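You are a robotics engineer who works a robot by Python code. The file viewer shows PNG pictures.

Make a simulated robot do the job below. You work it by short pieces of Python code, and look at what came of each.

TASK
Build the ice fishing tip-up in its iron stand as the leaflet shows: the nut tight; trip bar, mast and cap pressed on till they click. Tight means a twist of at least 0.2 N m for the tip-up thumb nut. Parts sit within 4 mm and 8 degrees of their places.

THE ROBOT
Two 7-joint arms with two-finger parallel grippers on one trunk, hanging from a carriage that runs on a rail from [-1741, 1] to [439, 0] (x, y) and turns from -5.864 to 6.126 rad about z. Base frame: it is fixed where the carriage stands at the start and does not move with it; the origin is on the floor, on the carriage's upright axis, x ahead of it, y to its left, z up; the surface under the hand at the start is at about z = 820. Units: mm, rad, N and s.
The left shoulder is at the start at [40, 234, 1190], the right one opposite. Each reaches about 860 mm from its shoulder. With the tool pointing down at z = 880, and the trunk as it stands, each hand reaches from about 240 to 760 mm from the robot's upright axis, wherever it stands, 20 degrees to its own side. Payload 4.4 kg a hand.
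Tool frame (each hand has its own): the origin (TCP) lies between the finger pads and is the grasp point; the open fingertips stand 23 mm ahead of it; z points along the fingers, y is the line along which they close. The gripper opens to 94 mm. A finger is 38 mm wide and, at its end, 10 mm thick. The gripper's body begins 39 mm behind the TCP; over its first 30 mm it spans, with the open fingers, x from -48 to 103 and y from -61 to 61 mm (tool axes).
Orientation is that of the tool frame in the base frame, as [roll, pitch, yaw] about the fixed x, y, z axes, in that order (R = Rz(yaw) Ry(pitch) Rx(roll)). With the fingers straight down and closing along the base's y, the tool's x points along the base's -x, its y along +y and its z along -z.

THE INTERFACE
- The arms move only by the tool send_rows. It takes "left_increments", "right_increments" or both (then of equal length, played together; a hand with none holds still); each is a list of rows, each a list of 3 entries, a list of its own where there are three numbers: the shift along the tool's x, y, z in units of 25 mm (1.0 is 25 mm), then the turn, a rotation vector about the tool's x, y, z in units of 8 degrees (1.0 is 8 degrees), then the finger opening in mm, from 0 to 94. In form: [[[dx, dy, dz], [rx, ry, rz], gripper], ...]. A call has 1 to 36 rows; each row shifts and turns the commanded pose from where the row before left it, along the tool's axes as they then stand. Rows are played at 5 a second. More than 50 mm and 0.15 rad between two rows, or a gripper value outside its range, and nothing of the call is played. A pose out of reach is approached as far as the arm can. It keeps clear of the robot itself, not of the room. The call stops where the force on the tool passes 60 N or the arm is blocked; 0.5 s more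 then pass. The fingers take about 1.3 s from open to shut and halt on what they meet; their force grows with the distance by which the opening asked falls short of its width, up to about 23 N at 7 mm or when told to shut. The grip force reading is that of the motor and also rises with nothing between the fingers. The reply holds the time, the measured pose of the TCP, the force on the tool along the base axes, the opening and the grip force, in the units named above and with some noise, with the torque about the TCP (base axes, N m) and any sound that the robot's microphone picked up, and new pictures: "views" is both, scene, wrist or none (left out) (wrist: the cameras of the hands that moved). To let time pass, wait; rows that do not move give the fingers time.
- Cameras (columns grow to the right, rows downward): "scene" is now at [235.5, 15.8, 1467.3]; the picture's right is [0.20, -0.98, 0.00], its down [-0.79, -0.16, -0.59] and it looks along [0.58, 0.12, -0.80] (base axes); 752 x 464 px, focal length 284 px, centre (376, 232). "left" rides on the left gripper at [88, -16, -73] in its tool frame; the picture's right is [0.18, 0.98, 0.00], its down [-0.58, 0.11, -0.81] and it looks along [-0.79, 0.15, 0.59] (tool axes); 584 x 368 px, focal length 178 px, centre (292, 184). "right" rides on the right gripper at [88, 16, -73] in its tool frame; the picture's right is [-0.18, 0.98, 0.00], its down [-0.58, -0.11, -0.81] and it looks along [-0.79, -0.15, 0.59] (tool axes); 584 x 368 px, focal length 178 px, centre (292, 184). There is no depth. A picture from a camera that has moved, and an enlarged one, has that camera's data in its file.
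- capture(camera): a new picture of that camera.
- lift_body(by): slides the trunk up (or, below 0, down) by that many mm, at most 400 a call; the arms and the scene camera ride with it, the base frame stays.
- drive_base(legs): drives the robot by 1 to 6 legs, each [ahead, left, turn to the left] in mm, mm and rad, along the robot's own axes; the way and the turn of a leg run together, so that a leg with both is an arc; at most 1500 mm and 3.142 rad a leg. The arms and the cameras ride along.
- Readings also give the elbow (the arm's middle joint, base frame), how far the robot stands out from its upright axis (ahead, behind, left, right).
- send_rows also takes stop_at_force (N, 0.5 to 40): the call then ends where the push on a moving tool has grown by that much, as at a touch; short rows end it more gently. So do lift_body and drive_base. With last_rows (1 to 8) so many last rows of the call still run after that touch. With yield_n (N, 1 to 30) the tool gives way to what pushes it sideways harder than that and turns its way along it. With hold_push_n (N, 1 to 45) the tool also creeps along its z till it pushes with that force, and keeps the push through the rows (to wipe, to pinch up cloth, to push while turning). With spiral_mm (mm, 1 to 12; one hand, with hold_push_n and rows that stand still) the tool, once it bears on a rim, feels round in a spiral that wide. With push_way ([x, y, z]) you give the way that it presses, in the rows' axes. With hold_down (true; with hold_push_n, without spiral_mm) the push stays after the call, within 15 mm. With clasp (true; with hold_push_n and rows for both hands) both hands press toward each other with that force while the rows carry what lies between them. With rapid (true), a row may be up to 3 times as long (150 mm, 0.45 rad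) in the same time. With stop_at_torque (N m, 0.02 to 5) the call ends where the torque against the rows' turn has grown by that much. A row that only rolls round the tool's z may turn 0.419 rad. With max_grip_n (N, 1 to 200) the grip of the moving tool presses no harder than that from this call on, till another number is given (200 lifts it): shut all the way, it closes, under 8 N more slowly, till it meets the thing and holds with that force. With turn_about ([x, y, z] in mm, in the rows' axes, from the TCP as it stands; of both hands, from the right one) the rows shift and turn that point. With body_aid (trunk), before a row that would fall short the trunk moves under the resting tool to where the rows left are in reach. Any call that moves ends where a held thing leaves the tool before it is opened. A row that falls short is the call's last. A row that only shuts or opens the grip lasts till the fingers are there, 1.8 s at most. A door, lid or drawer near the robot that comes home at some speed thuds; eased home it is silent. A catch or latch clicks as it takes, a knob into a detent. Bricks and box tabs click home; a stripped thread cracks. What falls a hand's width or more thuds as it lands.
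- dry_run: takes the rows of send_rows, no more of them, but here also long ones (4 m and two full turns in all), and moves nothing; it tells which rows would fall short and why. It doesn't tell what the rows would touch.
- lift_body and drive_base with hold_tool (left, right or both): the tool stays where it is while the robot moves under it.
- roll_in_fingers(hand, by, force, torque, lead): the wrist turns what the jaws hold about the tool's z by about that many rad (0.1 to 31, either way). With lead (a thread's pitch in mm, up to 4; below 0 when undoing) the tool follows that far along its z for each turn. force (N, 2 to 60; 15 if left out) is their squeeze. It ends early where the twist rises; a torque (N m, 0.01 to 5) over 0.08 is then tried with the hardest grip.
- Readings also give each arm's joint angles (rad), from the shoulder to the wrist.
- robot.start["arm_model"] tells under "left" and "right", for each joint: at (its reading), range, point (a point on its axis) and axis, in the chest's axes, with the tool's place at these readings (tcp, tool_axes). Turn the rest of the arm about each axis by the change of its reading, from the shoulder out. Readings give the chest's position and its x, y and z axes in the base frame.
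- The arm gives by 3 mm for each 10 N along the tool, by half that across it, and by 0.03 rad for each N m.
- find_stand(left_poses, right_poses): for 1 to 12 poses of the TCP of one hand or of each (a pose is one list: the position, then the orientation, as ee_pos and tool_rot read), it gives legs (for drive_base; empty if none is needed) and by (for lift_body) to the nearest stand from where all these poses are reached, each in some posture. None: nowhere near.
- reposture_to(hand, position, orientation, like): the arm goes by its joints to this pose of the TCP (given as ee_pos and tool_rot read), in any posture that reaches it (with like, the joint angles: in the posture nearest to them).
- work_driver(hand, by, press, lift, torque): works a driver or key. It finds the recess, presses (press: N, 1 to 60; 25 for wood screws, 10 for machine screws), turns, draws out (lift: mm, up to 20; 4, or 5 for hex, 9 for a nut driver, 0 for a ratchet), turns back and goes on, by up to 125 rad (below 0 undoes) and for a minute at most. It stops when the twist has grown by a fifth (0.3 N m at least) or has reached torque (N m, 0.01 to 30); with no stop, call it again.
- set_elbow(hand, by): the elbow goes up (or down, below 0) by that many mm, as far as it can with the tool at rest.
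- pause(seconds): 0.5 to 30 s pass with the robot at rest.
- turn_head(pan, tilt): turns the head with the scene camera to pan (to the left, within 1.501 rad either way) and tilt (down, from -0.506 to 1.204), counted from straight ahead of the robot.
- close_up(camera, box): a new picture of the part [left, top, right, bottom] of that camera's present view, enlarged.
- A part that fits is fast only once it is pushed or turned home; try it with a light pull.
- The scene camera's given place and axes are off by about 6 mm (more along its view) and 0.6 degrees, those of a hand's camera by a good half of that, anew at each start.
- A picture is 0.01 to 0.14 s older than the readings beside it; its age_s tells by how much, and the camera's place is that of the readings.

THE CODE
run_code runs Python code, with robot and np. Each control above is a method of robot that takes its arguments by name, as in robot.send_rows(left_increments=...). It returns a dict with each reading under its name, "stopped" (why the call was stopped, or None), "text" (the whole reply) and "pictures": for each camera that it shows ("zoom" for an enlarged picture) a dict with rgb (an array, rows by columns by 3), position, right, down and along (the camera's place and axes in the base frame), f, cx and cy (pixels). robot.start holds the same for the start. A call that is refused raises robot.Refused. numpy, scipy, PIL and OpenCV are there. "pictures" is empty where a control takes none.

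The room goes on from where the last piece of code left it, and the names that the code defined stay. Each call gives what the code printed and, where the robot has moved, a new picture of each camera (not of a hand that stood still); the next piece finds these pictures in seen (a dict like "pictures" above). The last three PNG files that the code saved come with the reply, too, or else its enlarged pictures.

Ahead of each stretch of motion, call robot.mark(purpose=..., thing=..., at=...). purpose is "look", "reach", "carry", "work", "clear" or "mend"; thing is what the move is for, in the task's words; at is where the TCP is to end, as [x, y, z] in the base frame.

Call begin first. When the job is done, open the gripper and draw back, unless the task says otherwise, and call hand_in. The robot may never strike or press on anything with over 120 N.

Request:
begin()

```text
The code runs in /workdir/runs/start0.
time: 0.0
left_ee_pos: [479.6, 320.5, 1114.6]
left_tool_rot: [-3.14, 0.0, -3.141]
left_ft_force: [-0.1, 0.4, 0.0]
left_moment: [-0.01, -0.02, 0.02]
left_gripper_width: 93.7
left_grip_force: 0.1
left_joint angles: [1.269, 0.969, -0.911, 1.915, 1.541, -2.011, 0.881]
left_elbow: [265.7, 530.3, 1136.9]
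right_ee_pos: [516.1, -43.0, 1132.1]
right_tool_rot: [3.14, 0.0, 3.141]
right_ft_force: [0.4, -0.2, 0.4]
right_moment: [-0.01, 0.0, -0.05]
right_gripper_width: 93.8
right_grip_force: 0.1
right_joint angles: [1.609, 0.361, -1.328, 1.646, -1.515, 1.822, -1.845]
right_elbow: [401.1, -339.3, 1211.4]
trunk travel left (down, up): [-407.0, 363.0]
robot x, y, heading: [-0.3, -3.3, 0.005]
stands out: [564.0, 94.0, 612.0, 410.0]
chest position: [-0.4, 0.5, 1189.8]
chest axes: [[1.0, 0.0, 0.0], [0.0, 1.0, 0.0], [0.0, 0.0, 1.0]]
head pan, tilt: [0.206, 0.934]
at 0 s; pictures: scene, right, left
```

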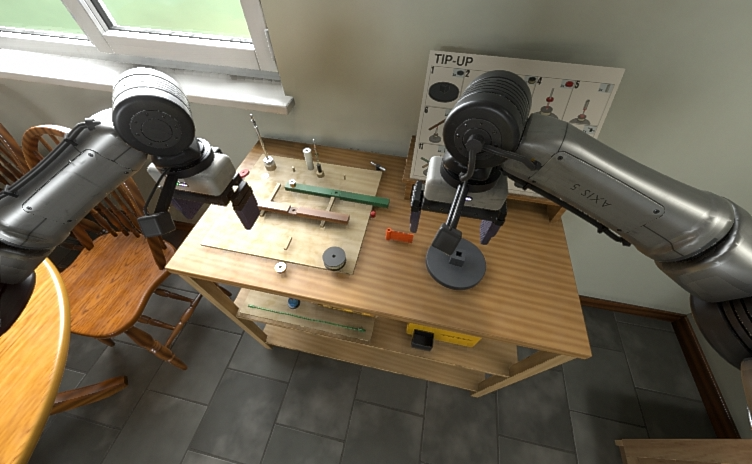

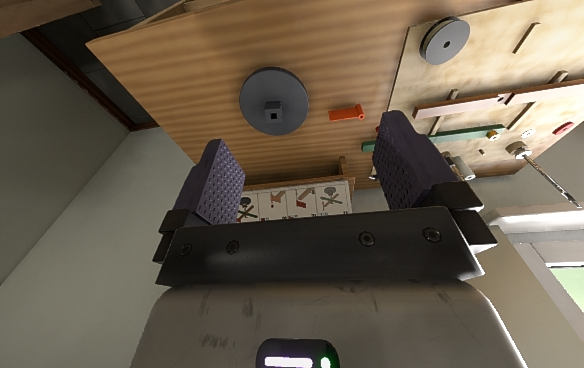

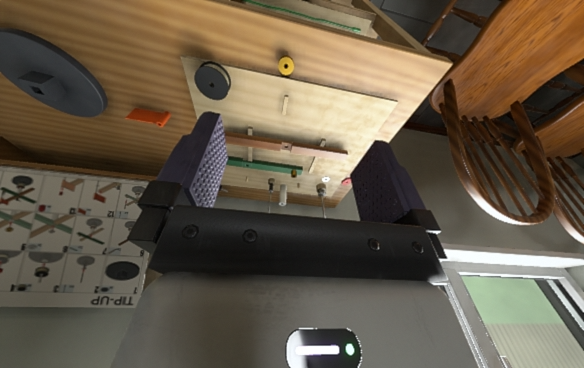

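```python
from PIL import Image
import json
print(robot.start.keys())
print(robot.start['arm_model'])
def save(p,name,rot=False,scale=1):
    im=Image.fromarray(np.asarray(p['rgb']).astype(np.uint8))
    if rot: im=im.rotate(180)
    if scale!=1: im=im.resize((int(im.width*scale),int(im.height*scale)),Image.LANCZOS)
    im.save(name); return im
z1=robot.close_up(camera='scene',box=[410,40,630,200])
z2=robot.close_up(camera='left',box=[0,160,170,315])
z3=robot.close_up(camera='scene',box=[190,100,430,290])
for z in (z1,z2,z3): print({k:(v if k!='rgb' else v.shape) for k,v in z['pictures']['zoom'].items()})
save(z1['pictures']['zoom'],'a.png');save(z2['pictures']['zoom'],'b.png',True);save(z3['pictures']['zoom'],'c.png')
```

```text
dict_keys(['stopped', 'text', 'time', 'left_ee_pos', 'left_tool_rot', 'left_ft_force', 'left_moment', 'left_gripper_width', 'left_grip_force', 'left_joint angles', 'left_elbow', 'right_ee_pos', 'right_tool_rot', 'right_ft_force', 'right_moment', 'right_gripper_width', 'right_grip_force', 'right_joint angles', 'right_elbow', 'trunk travel left (down, up)', 'robot x, y, heading', 'stands out', 'chest position', 'chest axes', 'head pan, tilt', 'pictures', 'arm_model'])
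{'left': {'at': [1.26885, 0.96953, -0.91089, 1.91445, 1.54147, -2.0101, 0.88191], 'range': [[-1.15192, 2.96706], [-0.40143, 2.56563], [-2.56563, 2.56563], [0.03491, 2.51327], [-2.86234, 2.86234], [-2.00713, 2.00713], [-3.00197, 3.00197]], 'point': [[40.0, 161.4, 0.0], [40.0, 234.4, 0.0], [100.7, 327.0, -18.9], [267.4, 529.2, -50.8], [351.7, 476.0, -7.3], [479.1, 321.3, 86.9], [479.1, 321.3, 31.9]], 'axis': [[0.0, -1.0, 0.0], [0.2974, 0.0, 0.9547], [-0.5401, -0.8246, 0.1683], [0.2476, -0.3468, -0.9047], [-0.5753, 0.6987, -0.4253], [-0.772, -0.6357, 0.0], [0.0, 0.0, 1.0]], 'slides': [False, False, False, False, False, False, False], 'tcp': [479.1, 321.3, -75.1], 'tool_axes': [[-1.0, 0.0, 0.0], [0.0, 1.0, 0.0], [0.0, 0.0, -1.0]]}, 'right': {'at': [1.60902, 0.36076, -1.32872, 1.6455, -1.5146, 1.82265, -1.84534], 'range': [[-1.15192, 2.96706], [-0.40143, 2.56563], [-2.56563, 2.56563], [0.03491, 2.51327], [-2.86234, 2.86234], [-2.00713, 2.00713], [-3.00197, 3.00197]], 'point': [[40.0, -161.4, 0.0], [40.0, -234.3, 0.0], [145.0, -274.0, 4.0], [400.6, -338.1, 21.3], [457.8, -249.9, 49.0], [515.9, -43.6, 104.2], [515.9, -43.6, 49.2]], 'axis': [[0.0, -1.0, 0.0], [0.0382, 0.0, -0.9993], [0.9349, -0.353, 0.0358], [-0.1217, -0.2243, 0.9669], [0.2625, 0.9322, 0.2492], [-0.9625, 0.2711, -0.0002], [0.0002, 0.0, -1.0]], 'slides': [False, False, False, False, False, False, False], 'tcp': [516.0, -43.6, -57.8], 'tool_axes': [[-1.0, 0.0, -0.0002], [0.0, 1.0, 0.0], [0.0002, 0.0, -1.0]]}}
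{'position': array([ 235.5,   15.8, 1467.3]), 'right': array([ 0.2049, -0.9788,  0.    ]), 'down': array([-0.7867, -0.1647, -0.595 ]), 'along': array([ 0.5823,  0.1219, -0.8037]), 'f': 824.6, 'cx': -41.6, 'cy': 556.8, 'age_s': 0.046, 'rgb': (464, 752, 3)}
{'position': array([ 390.7,  305.2, 1186.8]), 'right': array([-1.840e-01,  9.829e-01, -3.000e-04]), 'down': array([0.5812, 0.109 , 0.8064]), 'along': array([ 0.7927,  0.1483, -0.5913]), 'f': 423.1, 'cx': 693.3, 'cy': 57.0, 'age_s': 0.039, 'rgb': (368, 584, 3)}
{'position': array([ 235.5,   15.8, 1467.3]), 'right': array([ 0.2049, -0.9788,  0.    ]), 'down': array([-0.7867, -0.1647, -0.595 ]), 'along': array([ 0.5823,  0.1219, -0.8037]), 'f': 694.4, 'cx': 537.2, 'cy': 322.4, 'age_s': 0.046, 'rgb': (464, 752, 3)}
at 0 s; pictures: a.png, b.png, c.png
```

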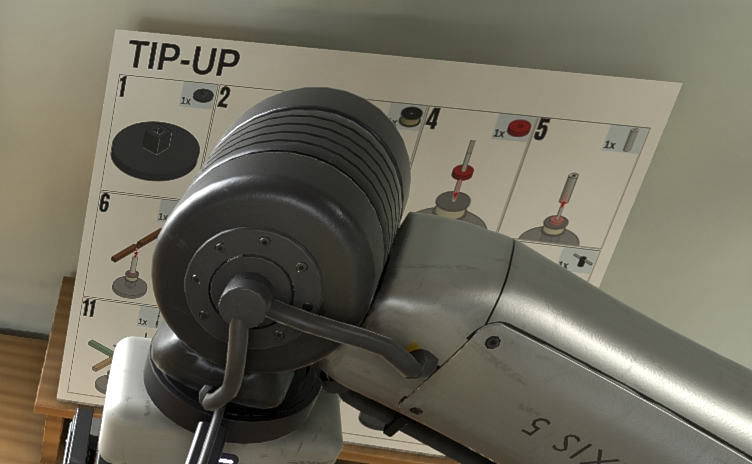

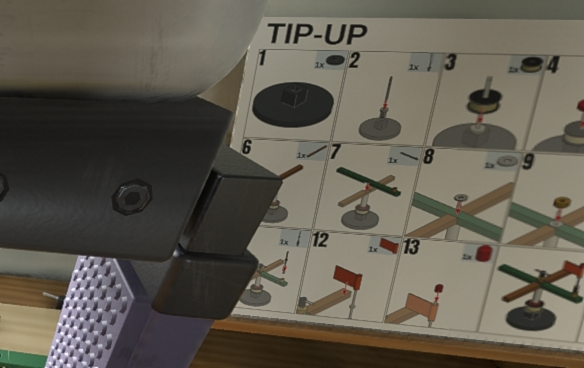

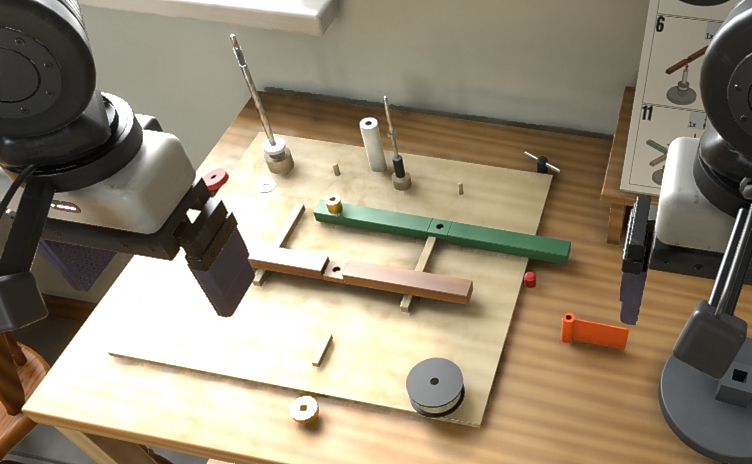

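```python
def zoom(cam,box,name=None,rot=False,scale=1):
    z=robot.close_up(camera=cam,box=[float(b) for b in box])['pictures']['zoom']
    if name: save(z,name,rot,scale)
    return z
zoom('left',[50,235,150,298],'a.png',True,2)
zoom('left',[0,235,100,298],'b.png',True,2)
zoom('left',[0,165,130,255],'c.png',True,2)
```

```text
at 0 s; pictures: a.png, b.png, c.png
```

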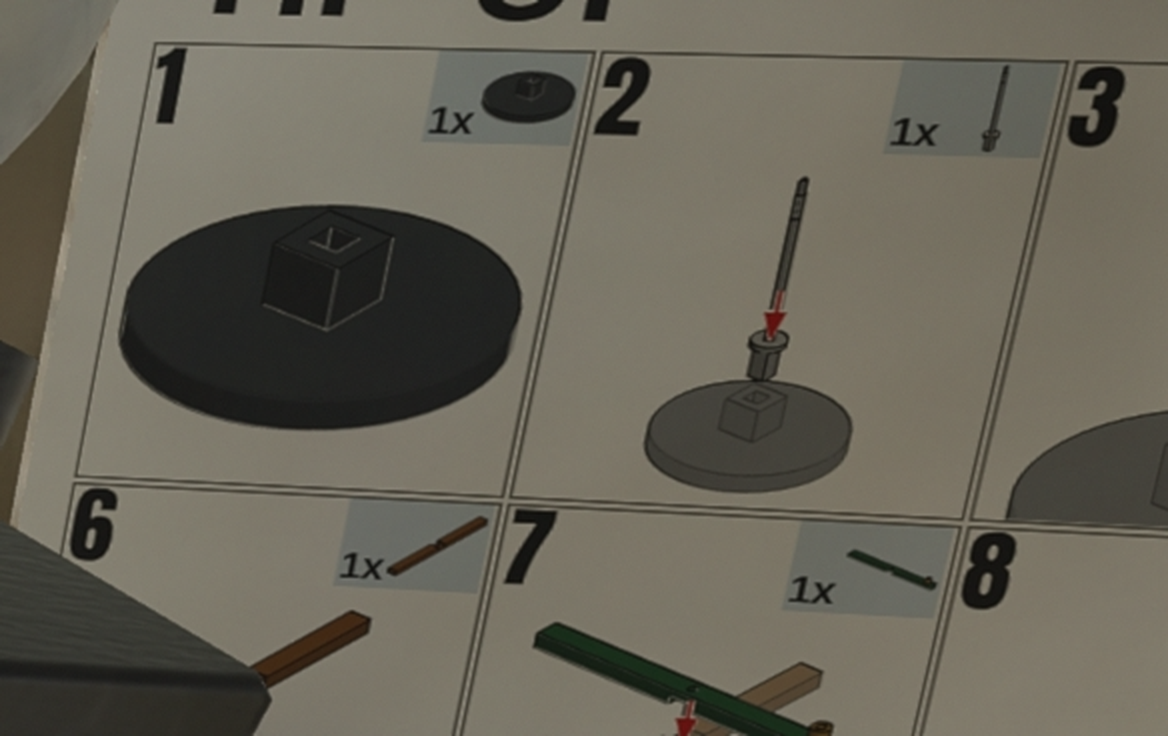

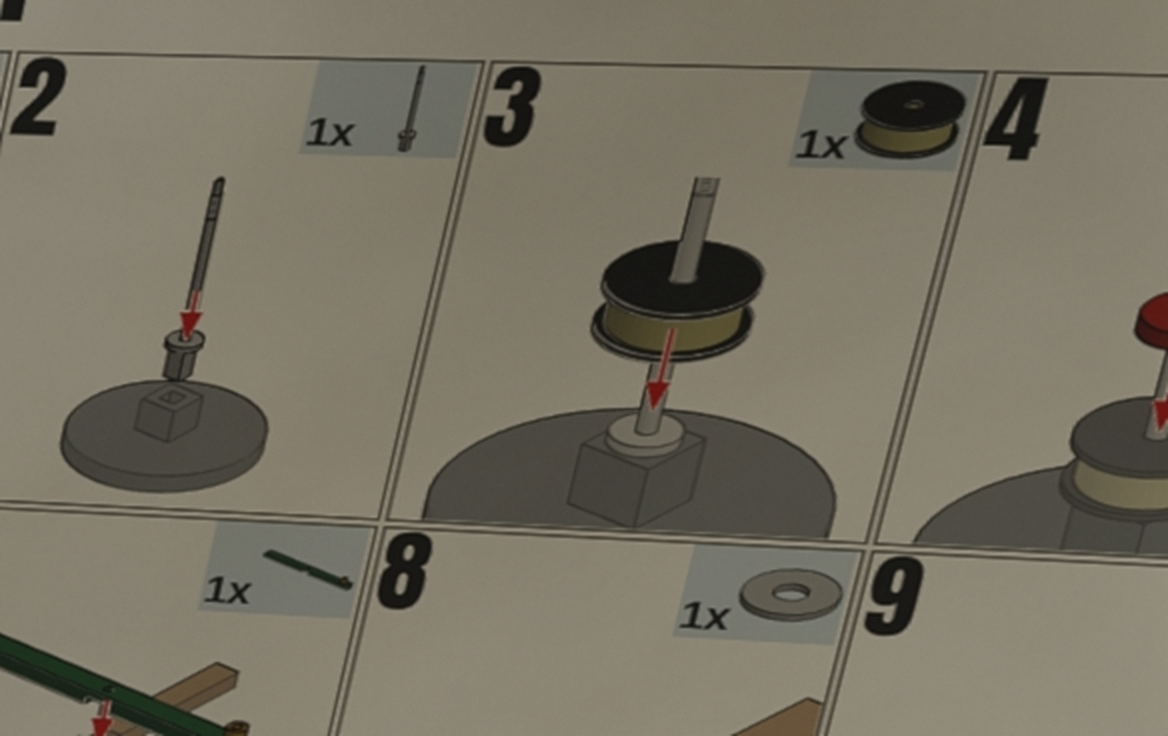

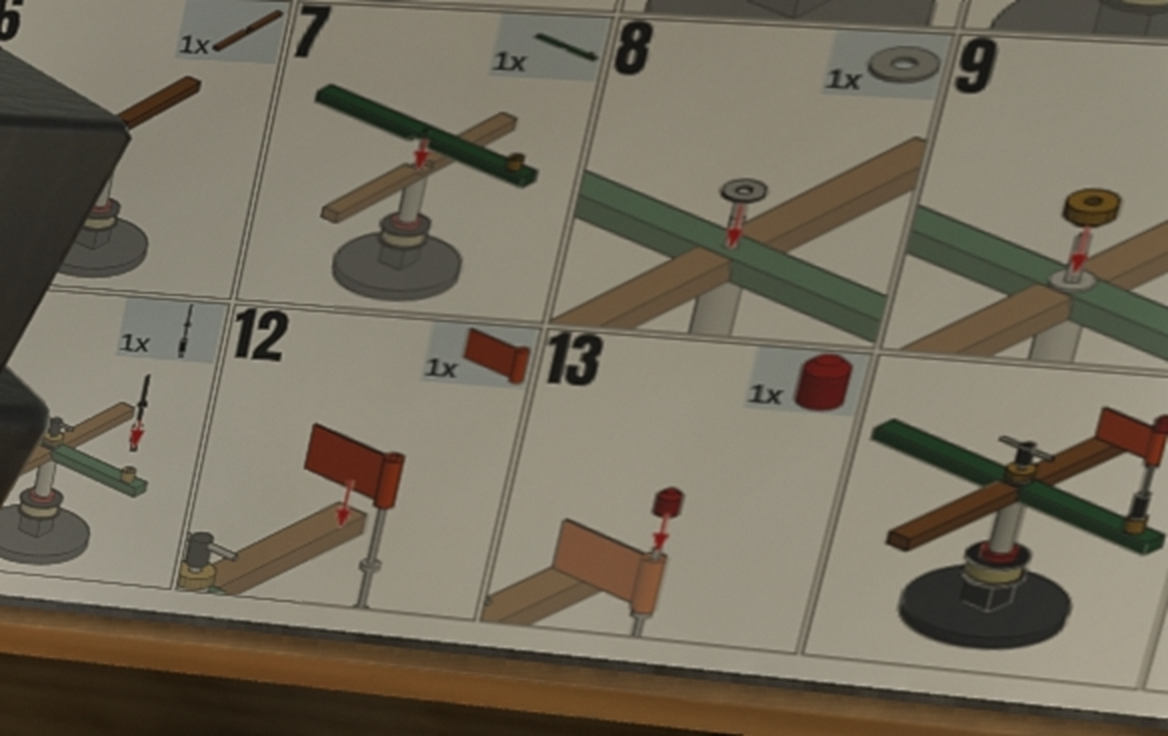

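```python
zoom('scene',[225,105,345,200],'a.png',False,1.6)
zoom('scene',[300,150,425,250],'b.png',False,1.6)
zoom('scene',[250,190,375,285],'c.png',False,1.6)
```

```text
at 0 s; pictures: a.png, b.png, c.png
```

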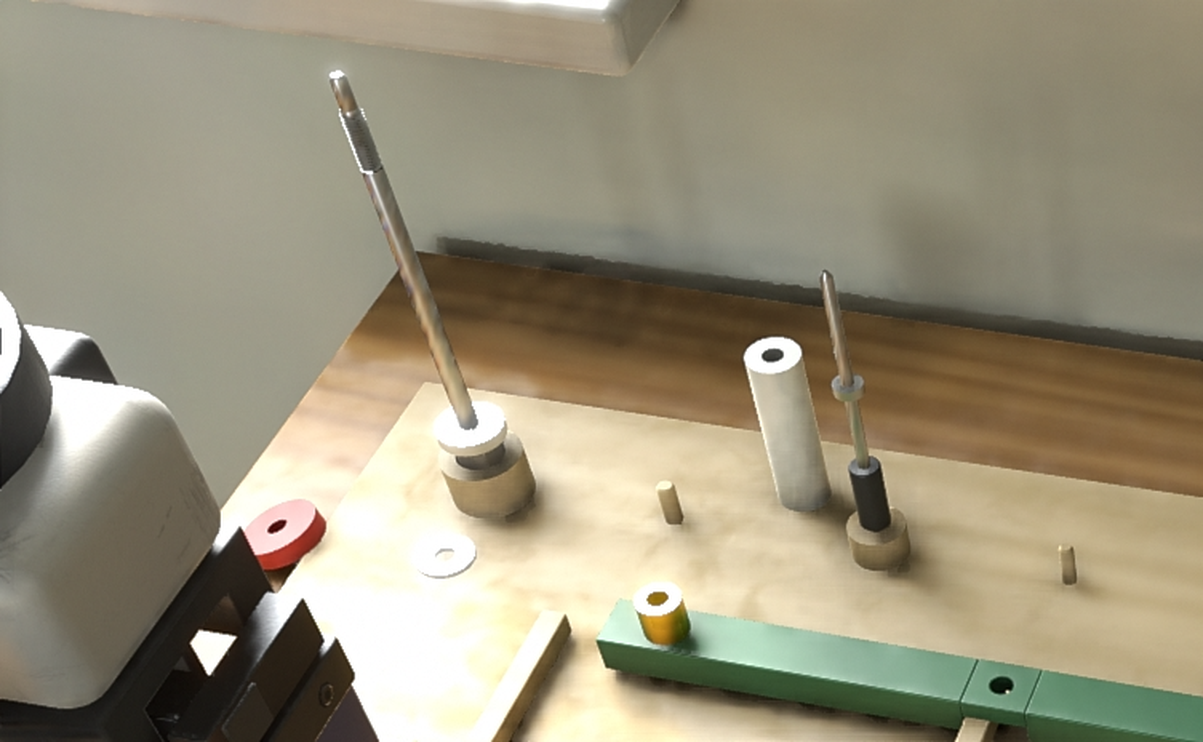

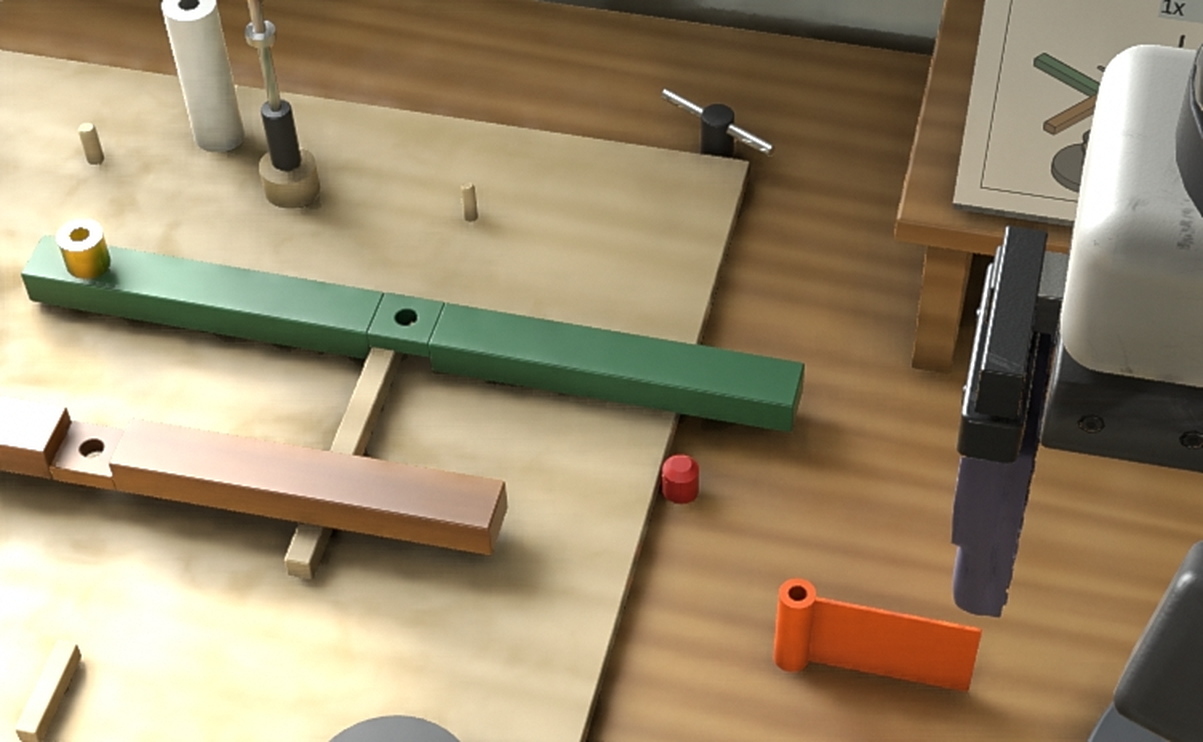

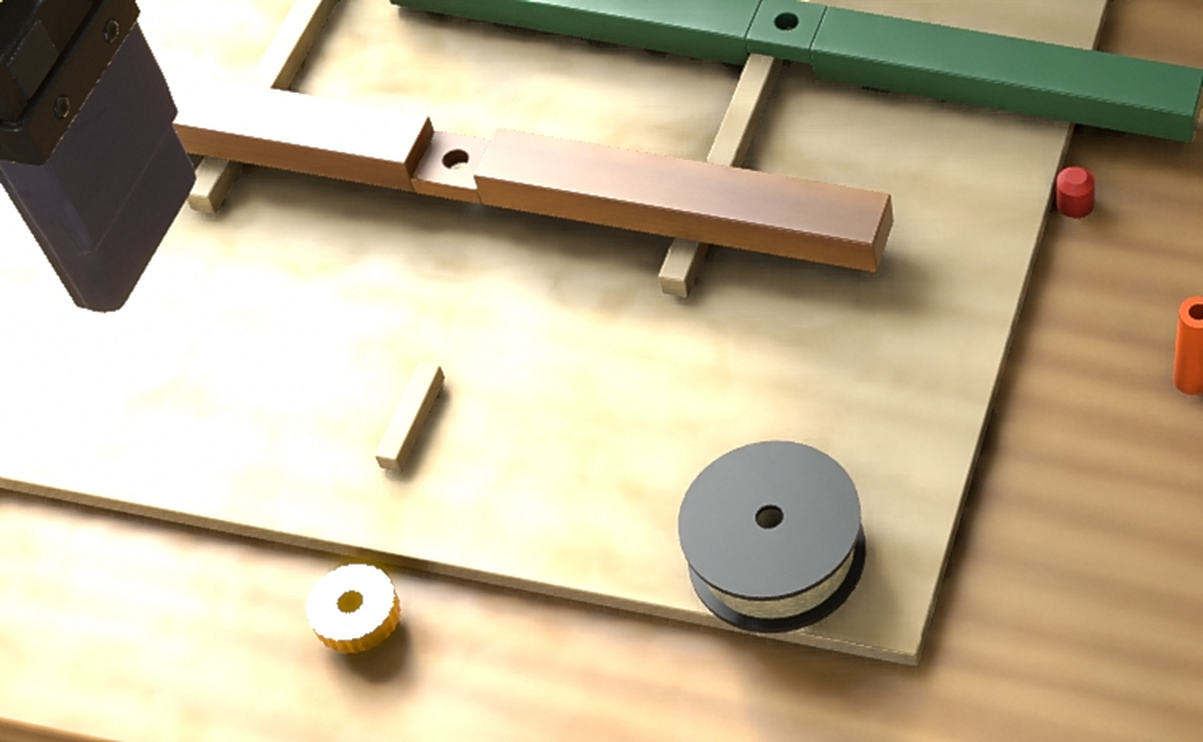

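```python
zoom('left',[215,125,375,225],'a.png',True,2)
zoom('right',[440,90,584,215],'b.png',True,2)
zoom('right',[225,55,385,155],'c.png',True,2)
```

```text
at 0 s; pictures: a.png, b.png, c.png
```

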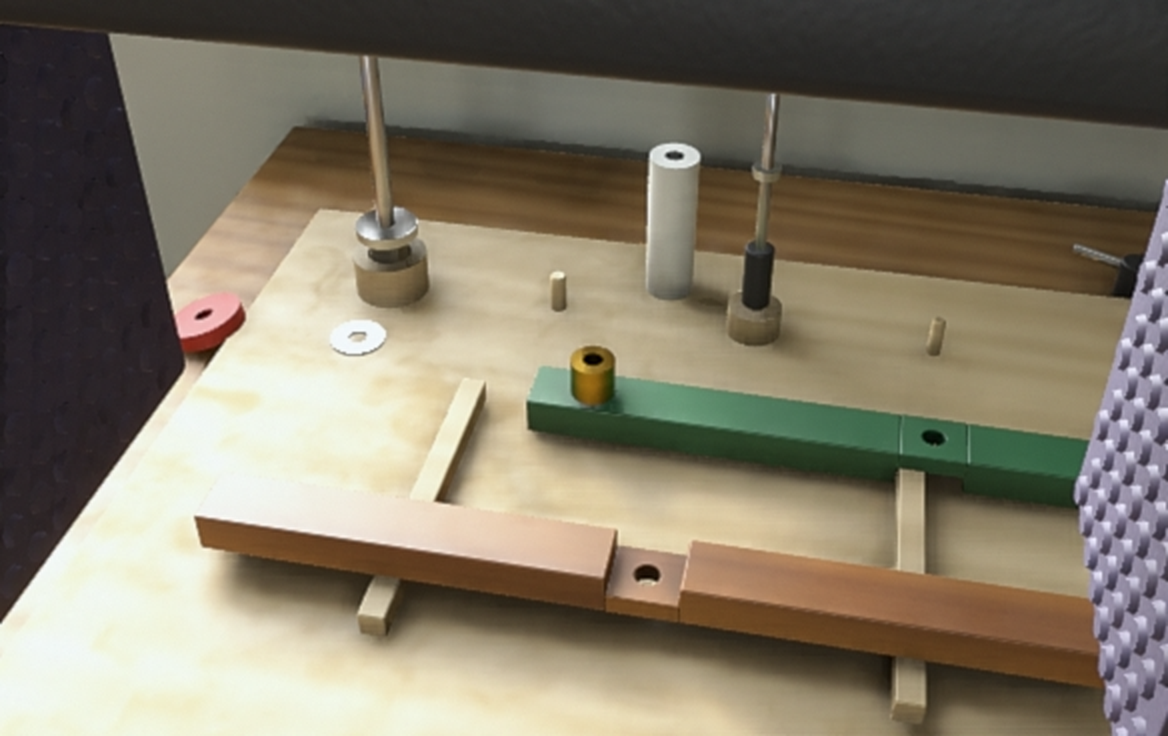

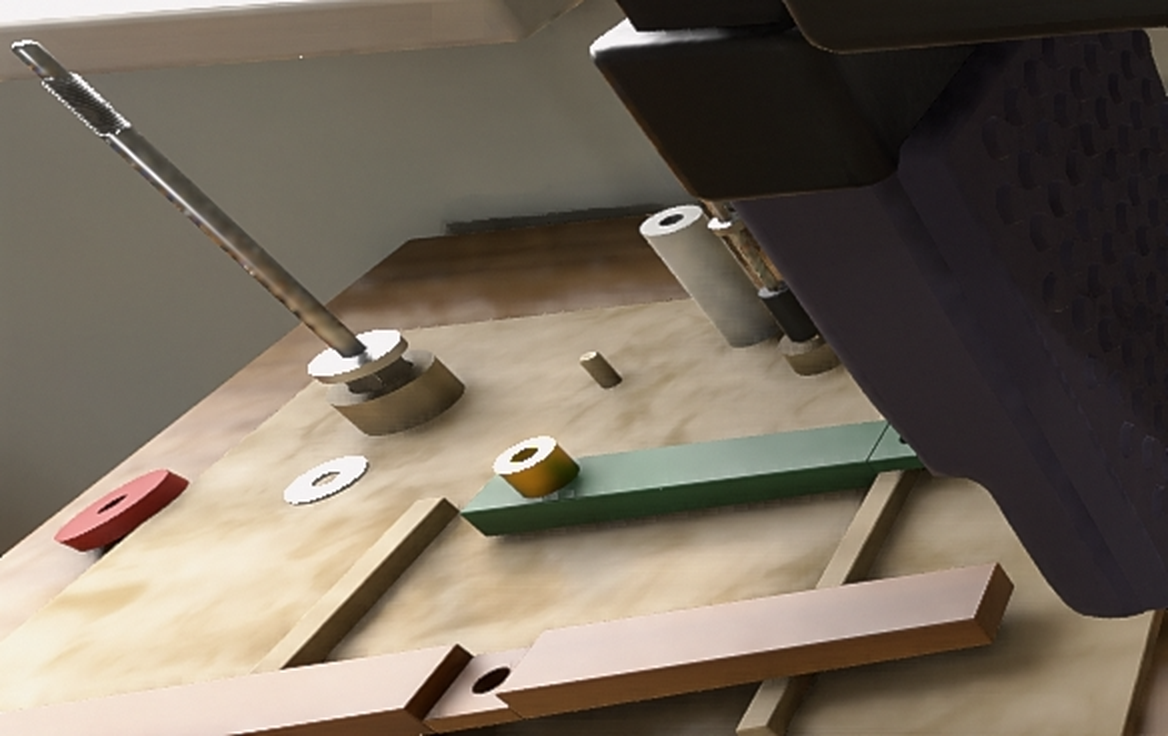

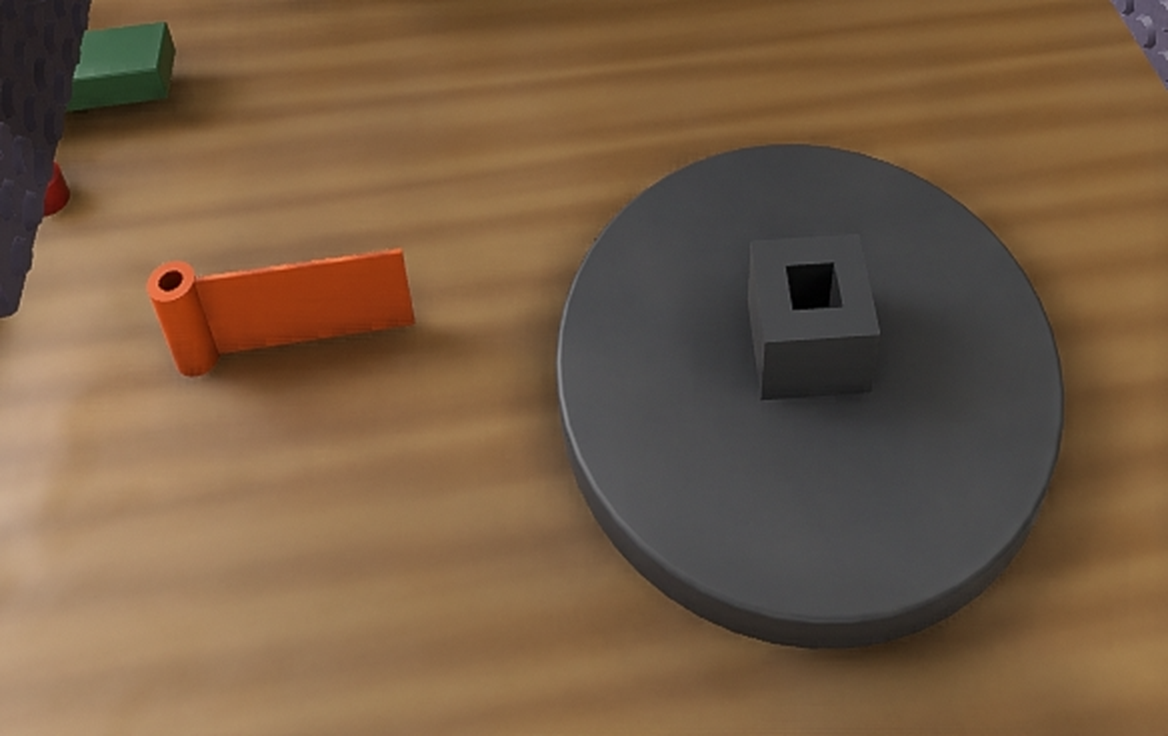

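```python
zoom('right',[235,170,355,230],'a.png',True,2)
zoom('scene',[520,65,625,150],'b.png',False,1.6)
zoom('scene',[405,95,470,185],'c.png',False,1.6)
```

```text
at 0 s; pictures: a.png, b.png, c.png
```

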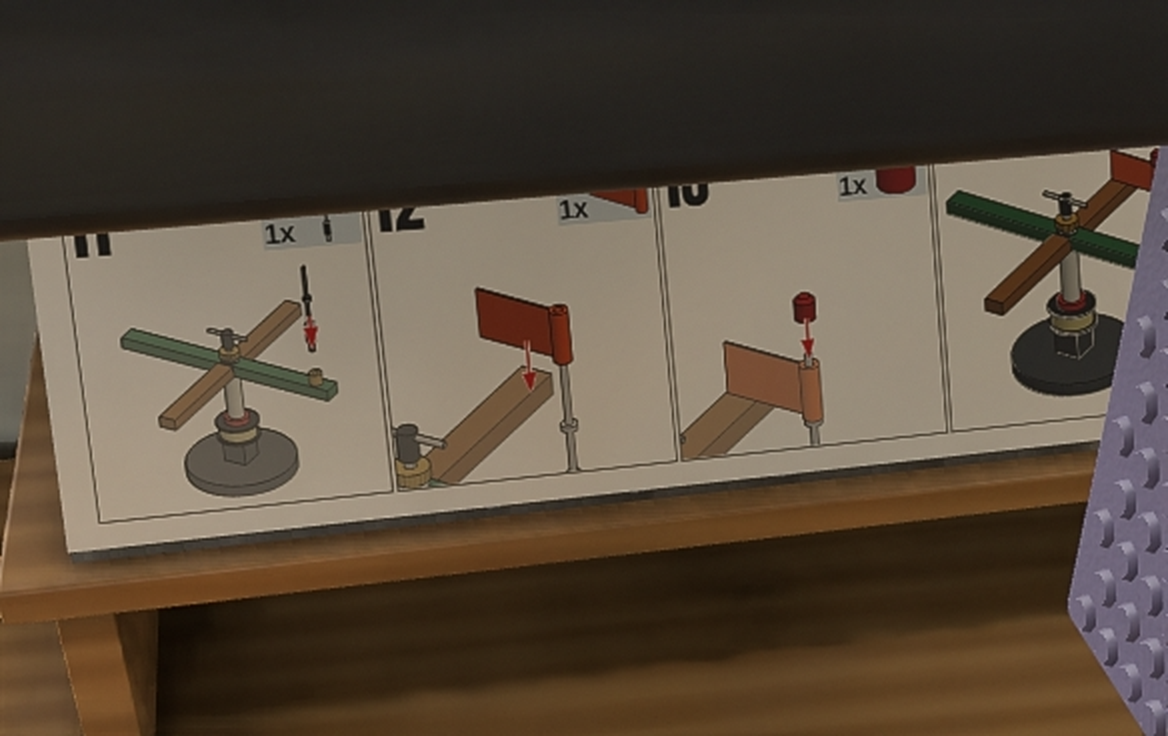

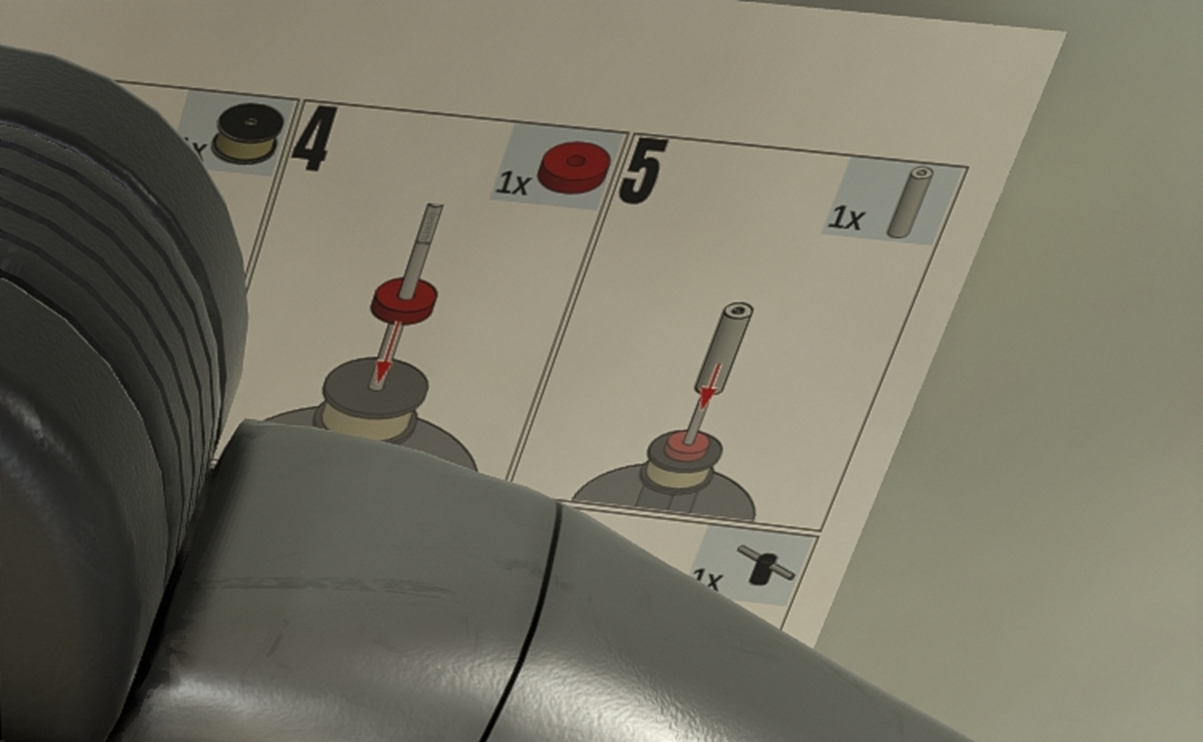

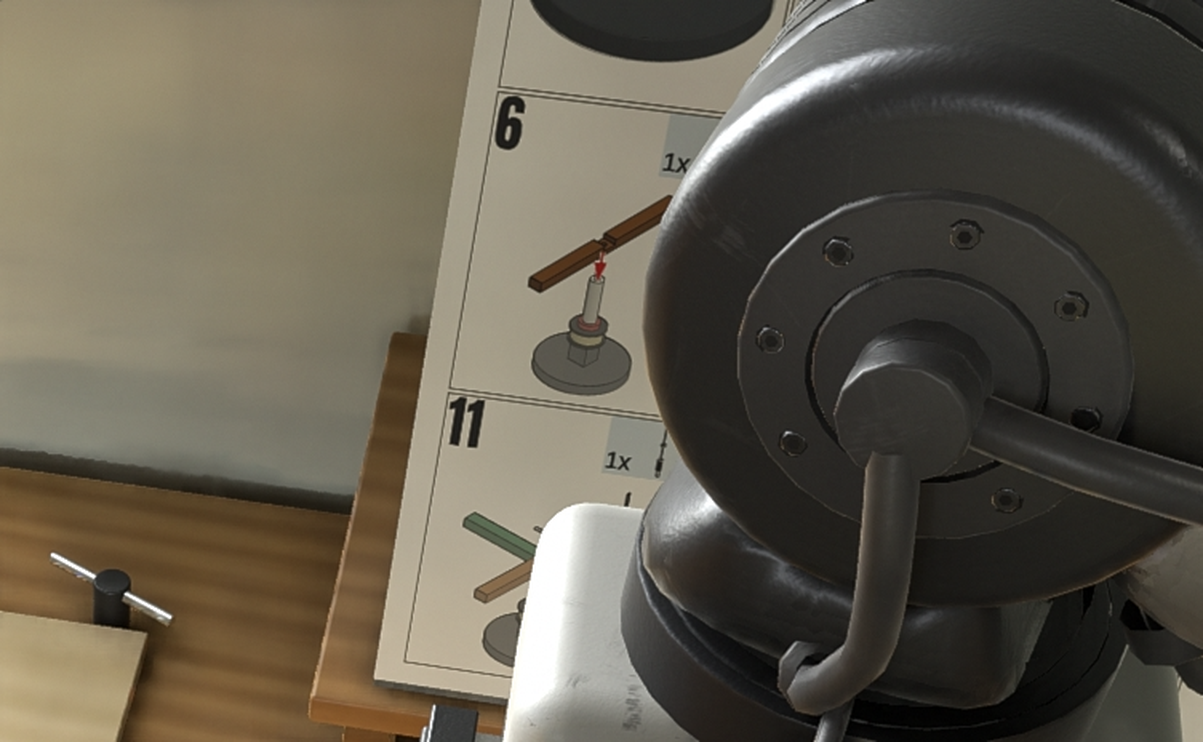

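```python
from scipy.spatial.transform import Rotation as Rot
from scipy.optimize import least_squares
from PIL import ImageDraw
import cv2
np.set_printoptions(precision=2,suppress=True,linewidth=150)
def eff(z,rot=False,scale=1):
    c={k:np.array(z[k],float) for k in ('position','right','down','along')}
    img=np.asarray(z['rgb']).astype(np.uint8); H,W=img.shape[:2]
    f,cx,cy=z['f'],z['cx'],z['cy']
    if rot:
        img=img[::-1,::-1].copy(); c['right']=-c['right']; c['down']=-c['down']; cx=W-cx; cy=H-cy
    if scale!=1:
        img=np.array(Image.fromarray(img).resize((int(W*scale),int(H*scale)),Image.LANCZOS))
    c.update(f=f*scale,cx=cx*scale,cy=cy*scale,rgb=img); return c
def Z(cam,box,name=None,scale=None):
    z=robot.close_up(camera=cam,box=[float(b) for b in box])['pictures']['zoom']
    c=eff(z,cam!='scene',scale or (1.6 if cam=='scene' else 2)); c['cam']=cam
    if name: Image.fromarray(c['rgb']).save(name)
    return c
def ray(c,u,v):
    d=c['along']+c['right']*(u-c['cx'])/c['f']+c['down']*(v-c['cy'])/c['f']
    return np.array(c['position'],float),d/np.linalg.norm(d)
def proj(c,P):
    q=np.asarray(P,float)-c['position']; w=q@c['along']
    return np.stack([c['cx']+c['f']*(q@c['right'])/w,c['cy']+c['f']*(q@c['down'])/w],-1)
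def onz(c,u,v,z):
    o,d=ray(c,u,v); return o+d*(z-o[2])/d[2]
def tri(obs):
    A=np.zeros((3,3));b=np.zeros(3);R=[]
    for c,u,v in obs:
        o,d=ray(c,u,v);M=np.eye(3)-np.outer(d,d);A+=M;b+=M@o;R.append((o,M))
    P=np.linalg.solve(A,b); return P,np.array([np.linalg.norm(M@(P-o)) for o,M in R])
S1=Z('scene',[225,105,345,200]);S2=Z('scene',[300,150,425,250]);S3=Z('scene',[250,190,375,285])
L1=Z('left',[215,125,375,225]);R1=Z('right',[440,90,584,215]);R2=Z('right',[225,55,385,155])
pts={
'shaft_top':[(S1,337,74),(R1,22,44)],
'red':[(S1,277,526),(L1,204,314),(R1,114,503)],
'washer':[(S1,444,553),(L1,358,336),(R1,326,478)],
'tube':[(S1,772,354),(L1,674,155),(R1,670,219)],
'socket':[(S1,657,598),(L1,592,359),(R1,525,455)],
'ghole':[(S1,1001,685),(L1,933,437)],
'bhole':[(S3,456,158),(L1,647,574),(R1,491,680)],
'flag':[(S2,797,593),(R2,171,279)],
'boardc':[(S1,426,382),(L1,320,210)],
}
for k,o in pts.items(): print(k,*tri(o))
L2=Z('left',[185,45,335,125],'a.png');L3=Z('left',[0,25,180,135],'b.png');R3=Z('right',[395,5,555,125],'c.png')
```

```text
shaft_top [ 865.9   501.16 1027.89] [8.43 8.43]
red [815.5  567.59 846.68] [11.62  6.54  5.93]
washer [816.34 496.27 844.47] [11.81  6.92  5.62]
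tube [885.44 369.44 910.36] [11.32  7.72  5.43]
socket [782.29 384.72 874.46] [10.86  6.46  5.  ]
ghole [789.85 251.82 851.71] [8.4 8.4]
bhole [690.15 346.78 859.72] [10.19  5.9   4.38]
flag [661.5   72.16 888.3 ] [5.47 5.47]
boardc [957.23 574.49 813.76] [8.56 8.56]
at 0 s; pictures: a.png, b.png, c.png
```

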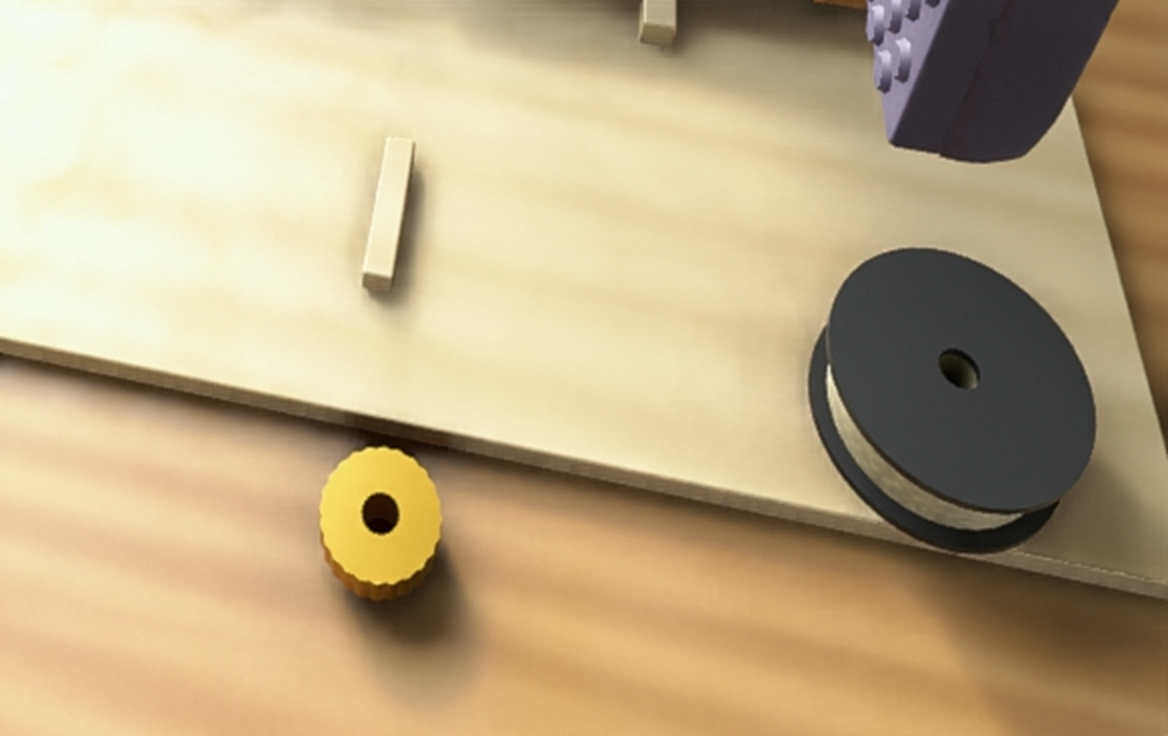

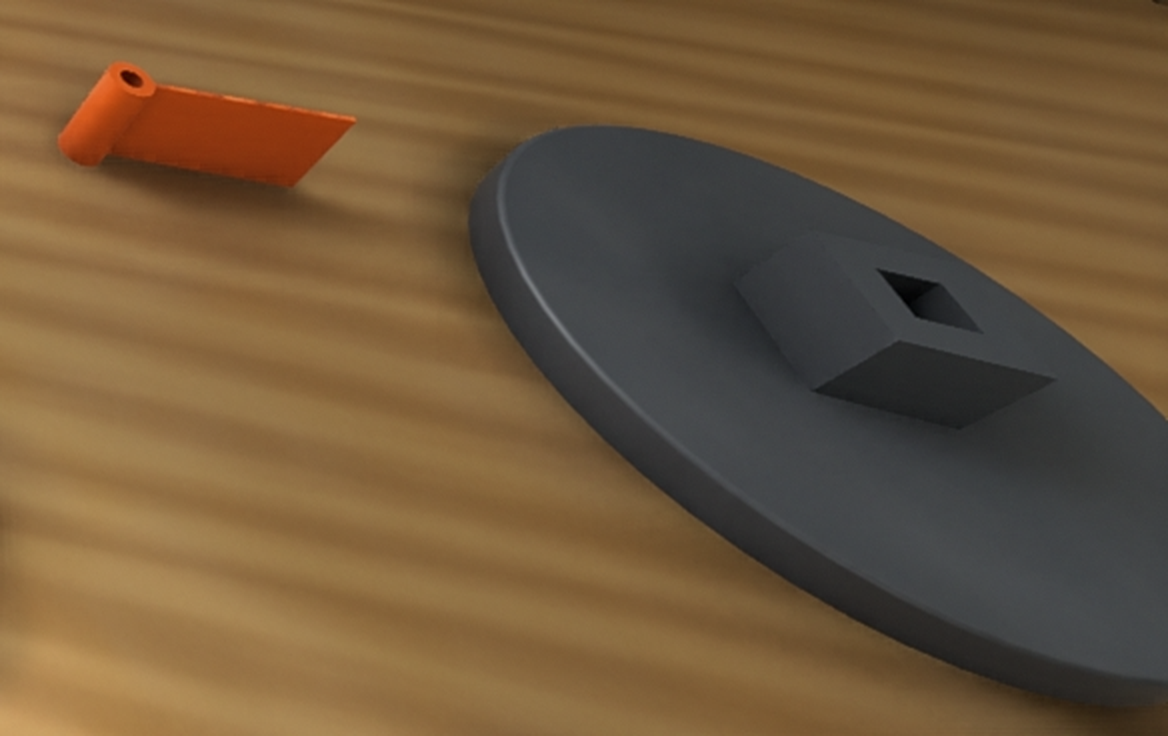

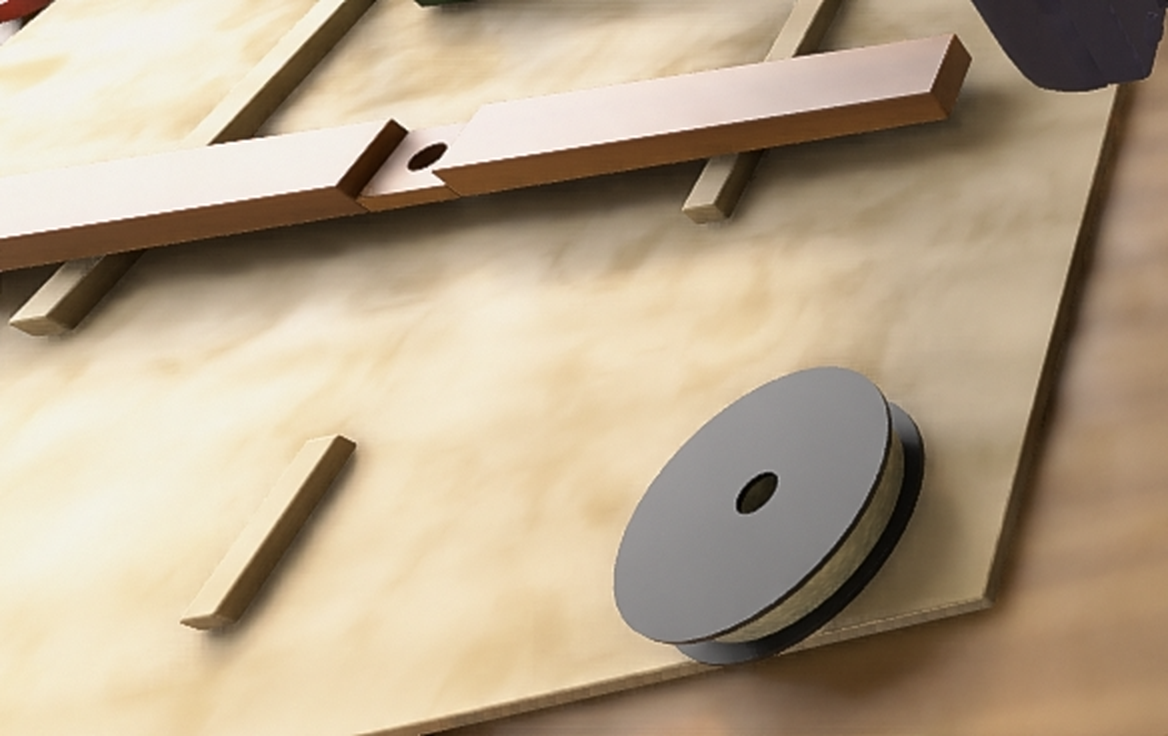

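```python
OBS=[]  # (point, camdict, u, v)
def add(name,*o):
    for c,u,v in o: OBS.append((name,c,float(u),float(v)))
for k,o in pts.items(): add(k,*o)
add('flag',(L3,132,78)); add('bhole',(R3,428,156))
add('nut',(S3,349,601),(L2,380,513)); add('spool',(S3,769,516),(L2,959,369),(R3,757,493))
add('st_nl',(S3,376,458),(L2,363,273),(R3,181,622)); add('st_fr',(S3,441,367),(L2,414,141),(R3,338,435))
add('board_nr',(S3,917,656),(R3,985,598))
add('flag_tt',(S2,980,629),(R2,402,250),(L3,355,119)); add('flag_tb',(S2,968,690),(R2,414,323),(L3,292,186))
add('h_fl',(R2,786,265),(L3,876,268));add('h_fr',(R2,833,262),(L3,939,282));add('h_nr',(R2,842,306),(L3,983,332));add('h_nl',(R2,793,309),(L3,916,316))
add('bt_nl',(R2,764,342),(L3,900,340));add('bt_nr',(R2,879,335),(L3,1056,379));add('bb_nl',(R2,761,399),(L3,813,390));add('bb_nr',(R2,869,391),(L3,960,428))
add('br_fr',(S3,891,194),(R3,954,34),(R1,998,563));add('br_nr',(S3,875,243),(R3,931,92),(R1,975,618))
add('br_nfl',(S3,429,117),(R3,392,119),(L1,615,530))
add('table_fl',(S1,412,252),(L1,294,128),(R1,409,240))
add('g_nl',(S1,597,640),(L1,527,400),(R1,461,513))
add('g_fr',(S2,804,364),(R2,166,22))
SIG={'scene':[5,5,9,.01,.01,.01],'left':[3,3,5,.006,.006,.006],'right':[3,3,5,.006,.006,.006]}
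ERR={k:np.zeros(6) for k in SIG}
def corr(c,E=None):
    e=(E or ERR)[c['cam']]; M=np.stack([c['right'],c['down'],c['along']],1)
    M2=M@Rot.from_rotvec(e[3:]).as_matrix(); d=dict(c)
    d.update(position=c['position']+M@e[:3],right=M2[:,0],down=M2[:,1],along=M2[:,2]); return d
CONS=[] # functions of (P,E)
CONS.append(lambda P,E:[(P['boardc'][2]-P['board_nr'][2])/0.3,(P['table_fl'][2]-820)/5,(P['flag_tb'][2]-P['table_fl'][2]-1.5)/1.5,(P['st_nl'][2]-P['st_fr'][2])/.2])
PT={}
def BA(verbose=True):
    global ERR,PT
    names=sorted({o[0] for o in OBS}); cams=list(SIG)
    P0=[PT[n] if n in PT else tri([(corr(c),u,v) for m,c,u,v in OBS if m==n])[0] for n in names]
    def un(x): return {k:x[6*i:6*i+6]*np.array(SIG[k]) for i,k in enumerate(cams)},dict(zip(names,x[18:].reshape(-1,3)))
    def res(x):
        E,P=un(x); r=list(x[:18]); cc={}
        for n,c,u,v in OBS:
            if id(c) not in cc: cc[id(c)]=corr(c,E)
            k=cc[id(c)]; dist=np.linalg.norm(P[n]-k['position']); s=np.hypot(2.0,c['f']*0.3/dist)
            r+=list((proj(k,P[n])-[u,v])/s)
        for f in CONS: r+=list(f(P,E))
        return np.array(r)
    s=least_squares(res,np.r_[np.concatenate([ERR[k]/np.array(SIG[k]) for k in cams]),np.ravel(P0)],loss='soft_l1',f_scale=2)
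    ERR,P=un(s.x); PT.update(P)
    cov=np.linalg.pinv(s.jac.T@s.jac); sd=np.sqrt(np.diag(cov))
    print('cost',s.cost,'n',len(s.fun),len(s.x))
    for i,k in enumerate(cams): print(k,ERR[k][:3],np.degrees(ERR[k][3:]),'sd',(sd[6*i:6*i+6]*SIG[k])*[1,1,1,57,57,57])
    if verbose:
        for i,n in enumerate(names):
            if verbose is True or n in verbose: print(n,P[n],'sd',sd[18+3*i:21+3*i],[round(float(np.linalg.norm(proj(corr(c),P[n])-[u,v])),1) for m,c,u,v in OBS if m==n])
BA()
S4=Z('scene',[400,190,520,295],'a.png');S5=Z('scene',[150,150,280,245],'b.png')
```

```text
cost 5.337723450749166 n 176 108
scene [-2.16  2.62  1.35] [-0.69  0.02 -0.07] sd [2.99 3.15 4.56 0.28 0.25 0.23]
left [-0.77 -0.8   0.32] [ 0.24 -0.32 -0.28] sd [2.68 2.39 3.24 0.23 0.28 0.23]
right [1.41 0.14 2.55] [-0.14  0.27  0.26] sd [2.58 2.3  3.34 0.27 0.23 0.2 ]
bb_nl [617.95 -88.82 839.84] sd [4.3  3.4  4.47] [0.2, 0.2]
bb_nr [ 614.29 -119.98  839.82] sd [4.36 3.67 4.64] [0.1, 0.1]
bhole [694.12 350.39 850.08] sd [4.77 3.6  3.88] [0.6, 0.1, 0.5, 0.4]
board_nr [543.9  141.03 830.9 ] sd [3.78 2.68 4.64] [0.6, 0.3]
boardc [924.2  559.6  830.89] sd [8.04 6.28 4.64] [0.6, 0.8]
br_fr [703.52 189.99 859.01] sd [5.11 3.2  4.66] [0.3, 0.6, 0.7]
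br_nfl [705.6  363.66 857.04] sd [4.87 3.71 3.86] [0.6, 0.4, 0.3]
br_nr [680.58 189.51 859.77] sd [4.85 3.13 4.59] [0.6, 0.4, 0.2]
bt_nl [617.79 -88.53 869.46] sd [4.24 3.36 4.19] [0.4, 0.3]
bt_nr [ 614.5  -120.31  868.48] sd [4.3  3.63 4.36] [0.0, 0.0]
flag [672.4   74.7  863.76] sd [4.41 2.71 3.82] [0.8, 0.8, 0.2]
flag_tb [671.02   9.86 823.59] sd [4.51 2.94 4.16] [0.4, 0.3, 0.2]
flag_tt [671.56   9.18 861.24] sd [4.47 2.88 3.95] [1.1, 0.7, 0.3]
g_fr [792.39  93.35 850.07] sd [7.47 3.28 6.6 ] [0.5, 0.5]
g_nl [775.47 412.68 849.68] sd [5.57 4.28 4.  ] [0.3, 0.8, 0.4]
ghole [784.65 253.56 849.68] sd [5.68 3.26 4.32] [0.0, 0.0]
h_fl [ 640.07 -100.6   868.85] sd [4.44 3.49 4.26] [0.3, 0.3]
h_fr [ 638.74 -114.24  868.66] sd [4.47 3.61 4.33] [0.2, 0.2]
h_nl [626.25 -98.95 869.04] sd [4.33 3.45 4.25] [0.1, 0.1]
h_nr [ 624.72 -112.72  868.89] sd [4.36 3.57 4.32] [0.4, 0.3]
nut [521.01 320.76 840.34] sd [3.81 3.13 4.54] [0.0, 0.0]
red [822.09 575.65 835.58] sd [6.49 6.12 4.33] [0.6, 0.4, 0.1]
shaft_top [ 864.68  499.41 1021.03] sd [6.25 5.26 3.12] [1.1, 1.0]
socket [786.96 388.55 865.54] sd [5.57 4.07 3.85] [0.4, 0.4, 0.5]
spool [569.73 194.33 856.33] sd [3.78 2.6  3.74] [0.8, 0.4, 0.2]
st_fr [613.33 326.79 839.75] sd [4.23 3.29 3.94] [1.3, 0.8, 0.9]
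st_nl [574.2  333.94 839.73] sd [3.99 3.28 3.94] [1.4, 0.5, 0.4]
table_fl [1020.12  614.25  822.07] sd [8.6  6.99 4.12] [0.3, 0.4, 0.8]
tube [889.74 372.27 902.92] sd [6.4  4.14 3.67] [0.2, 0.4, 0.3]
washer [822.58 502.74 833.78] sd [6.29 5.31 4.26] [0.9, 0.7, 0.3]
at 0 s; pictures: a.png, b.png
```

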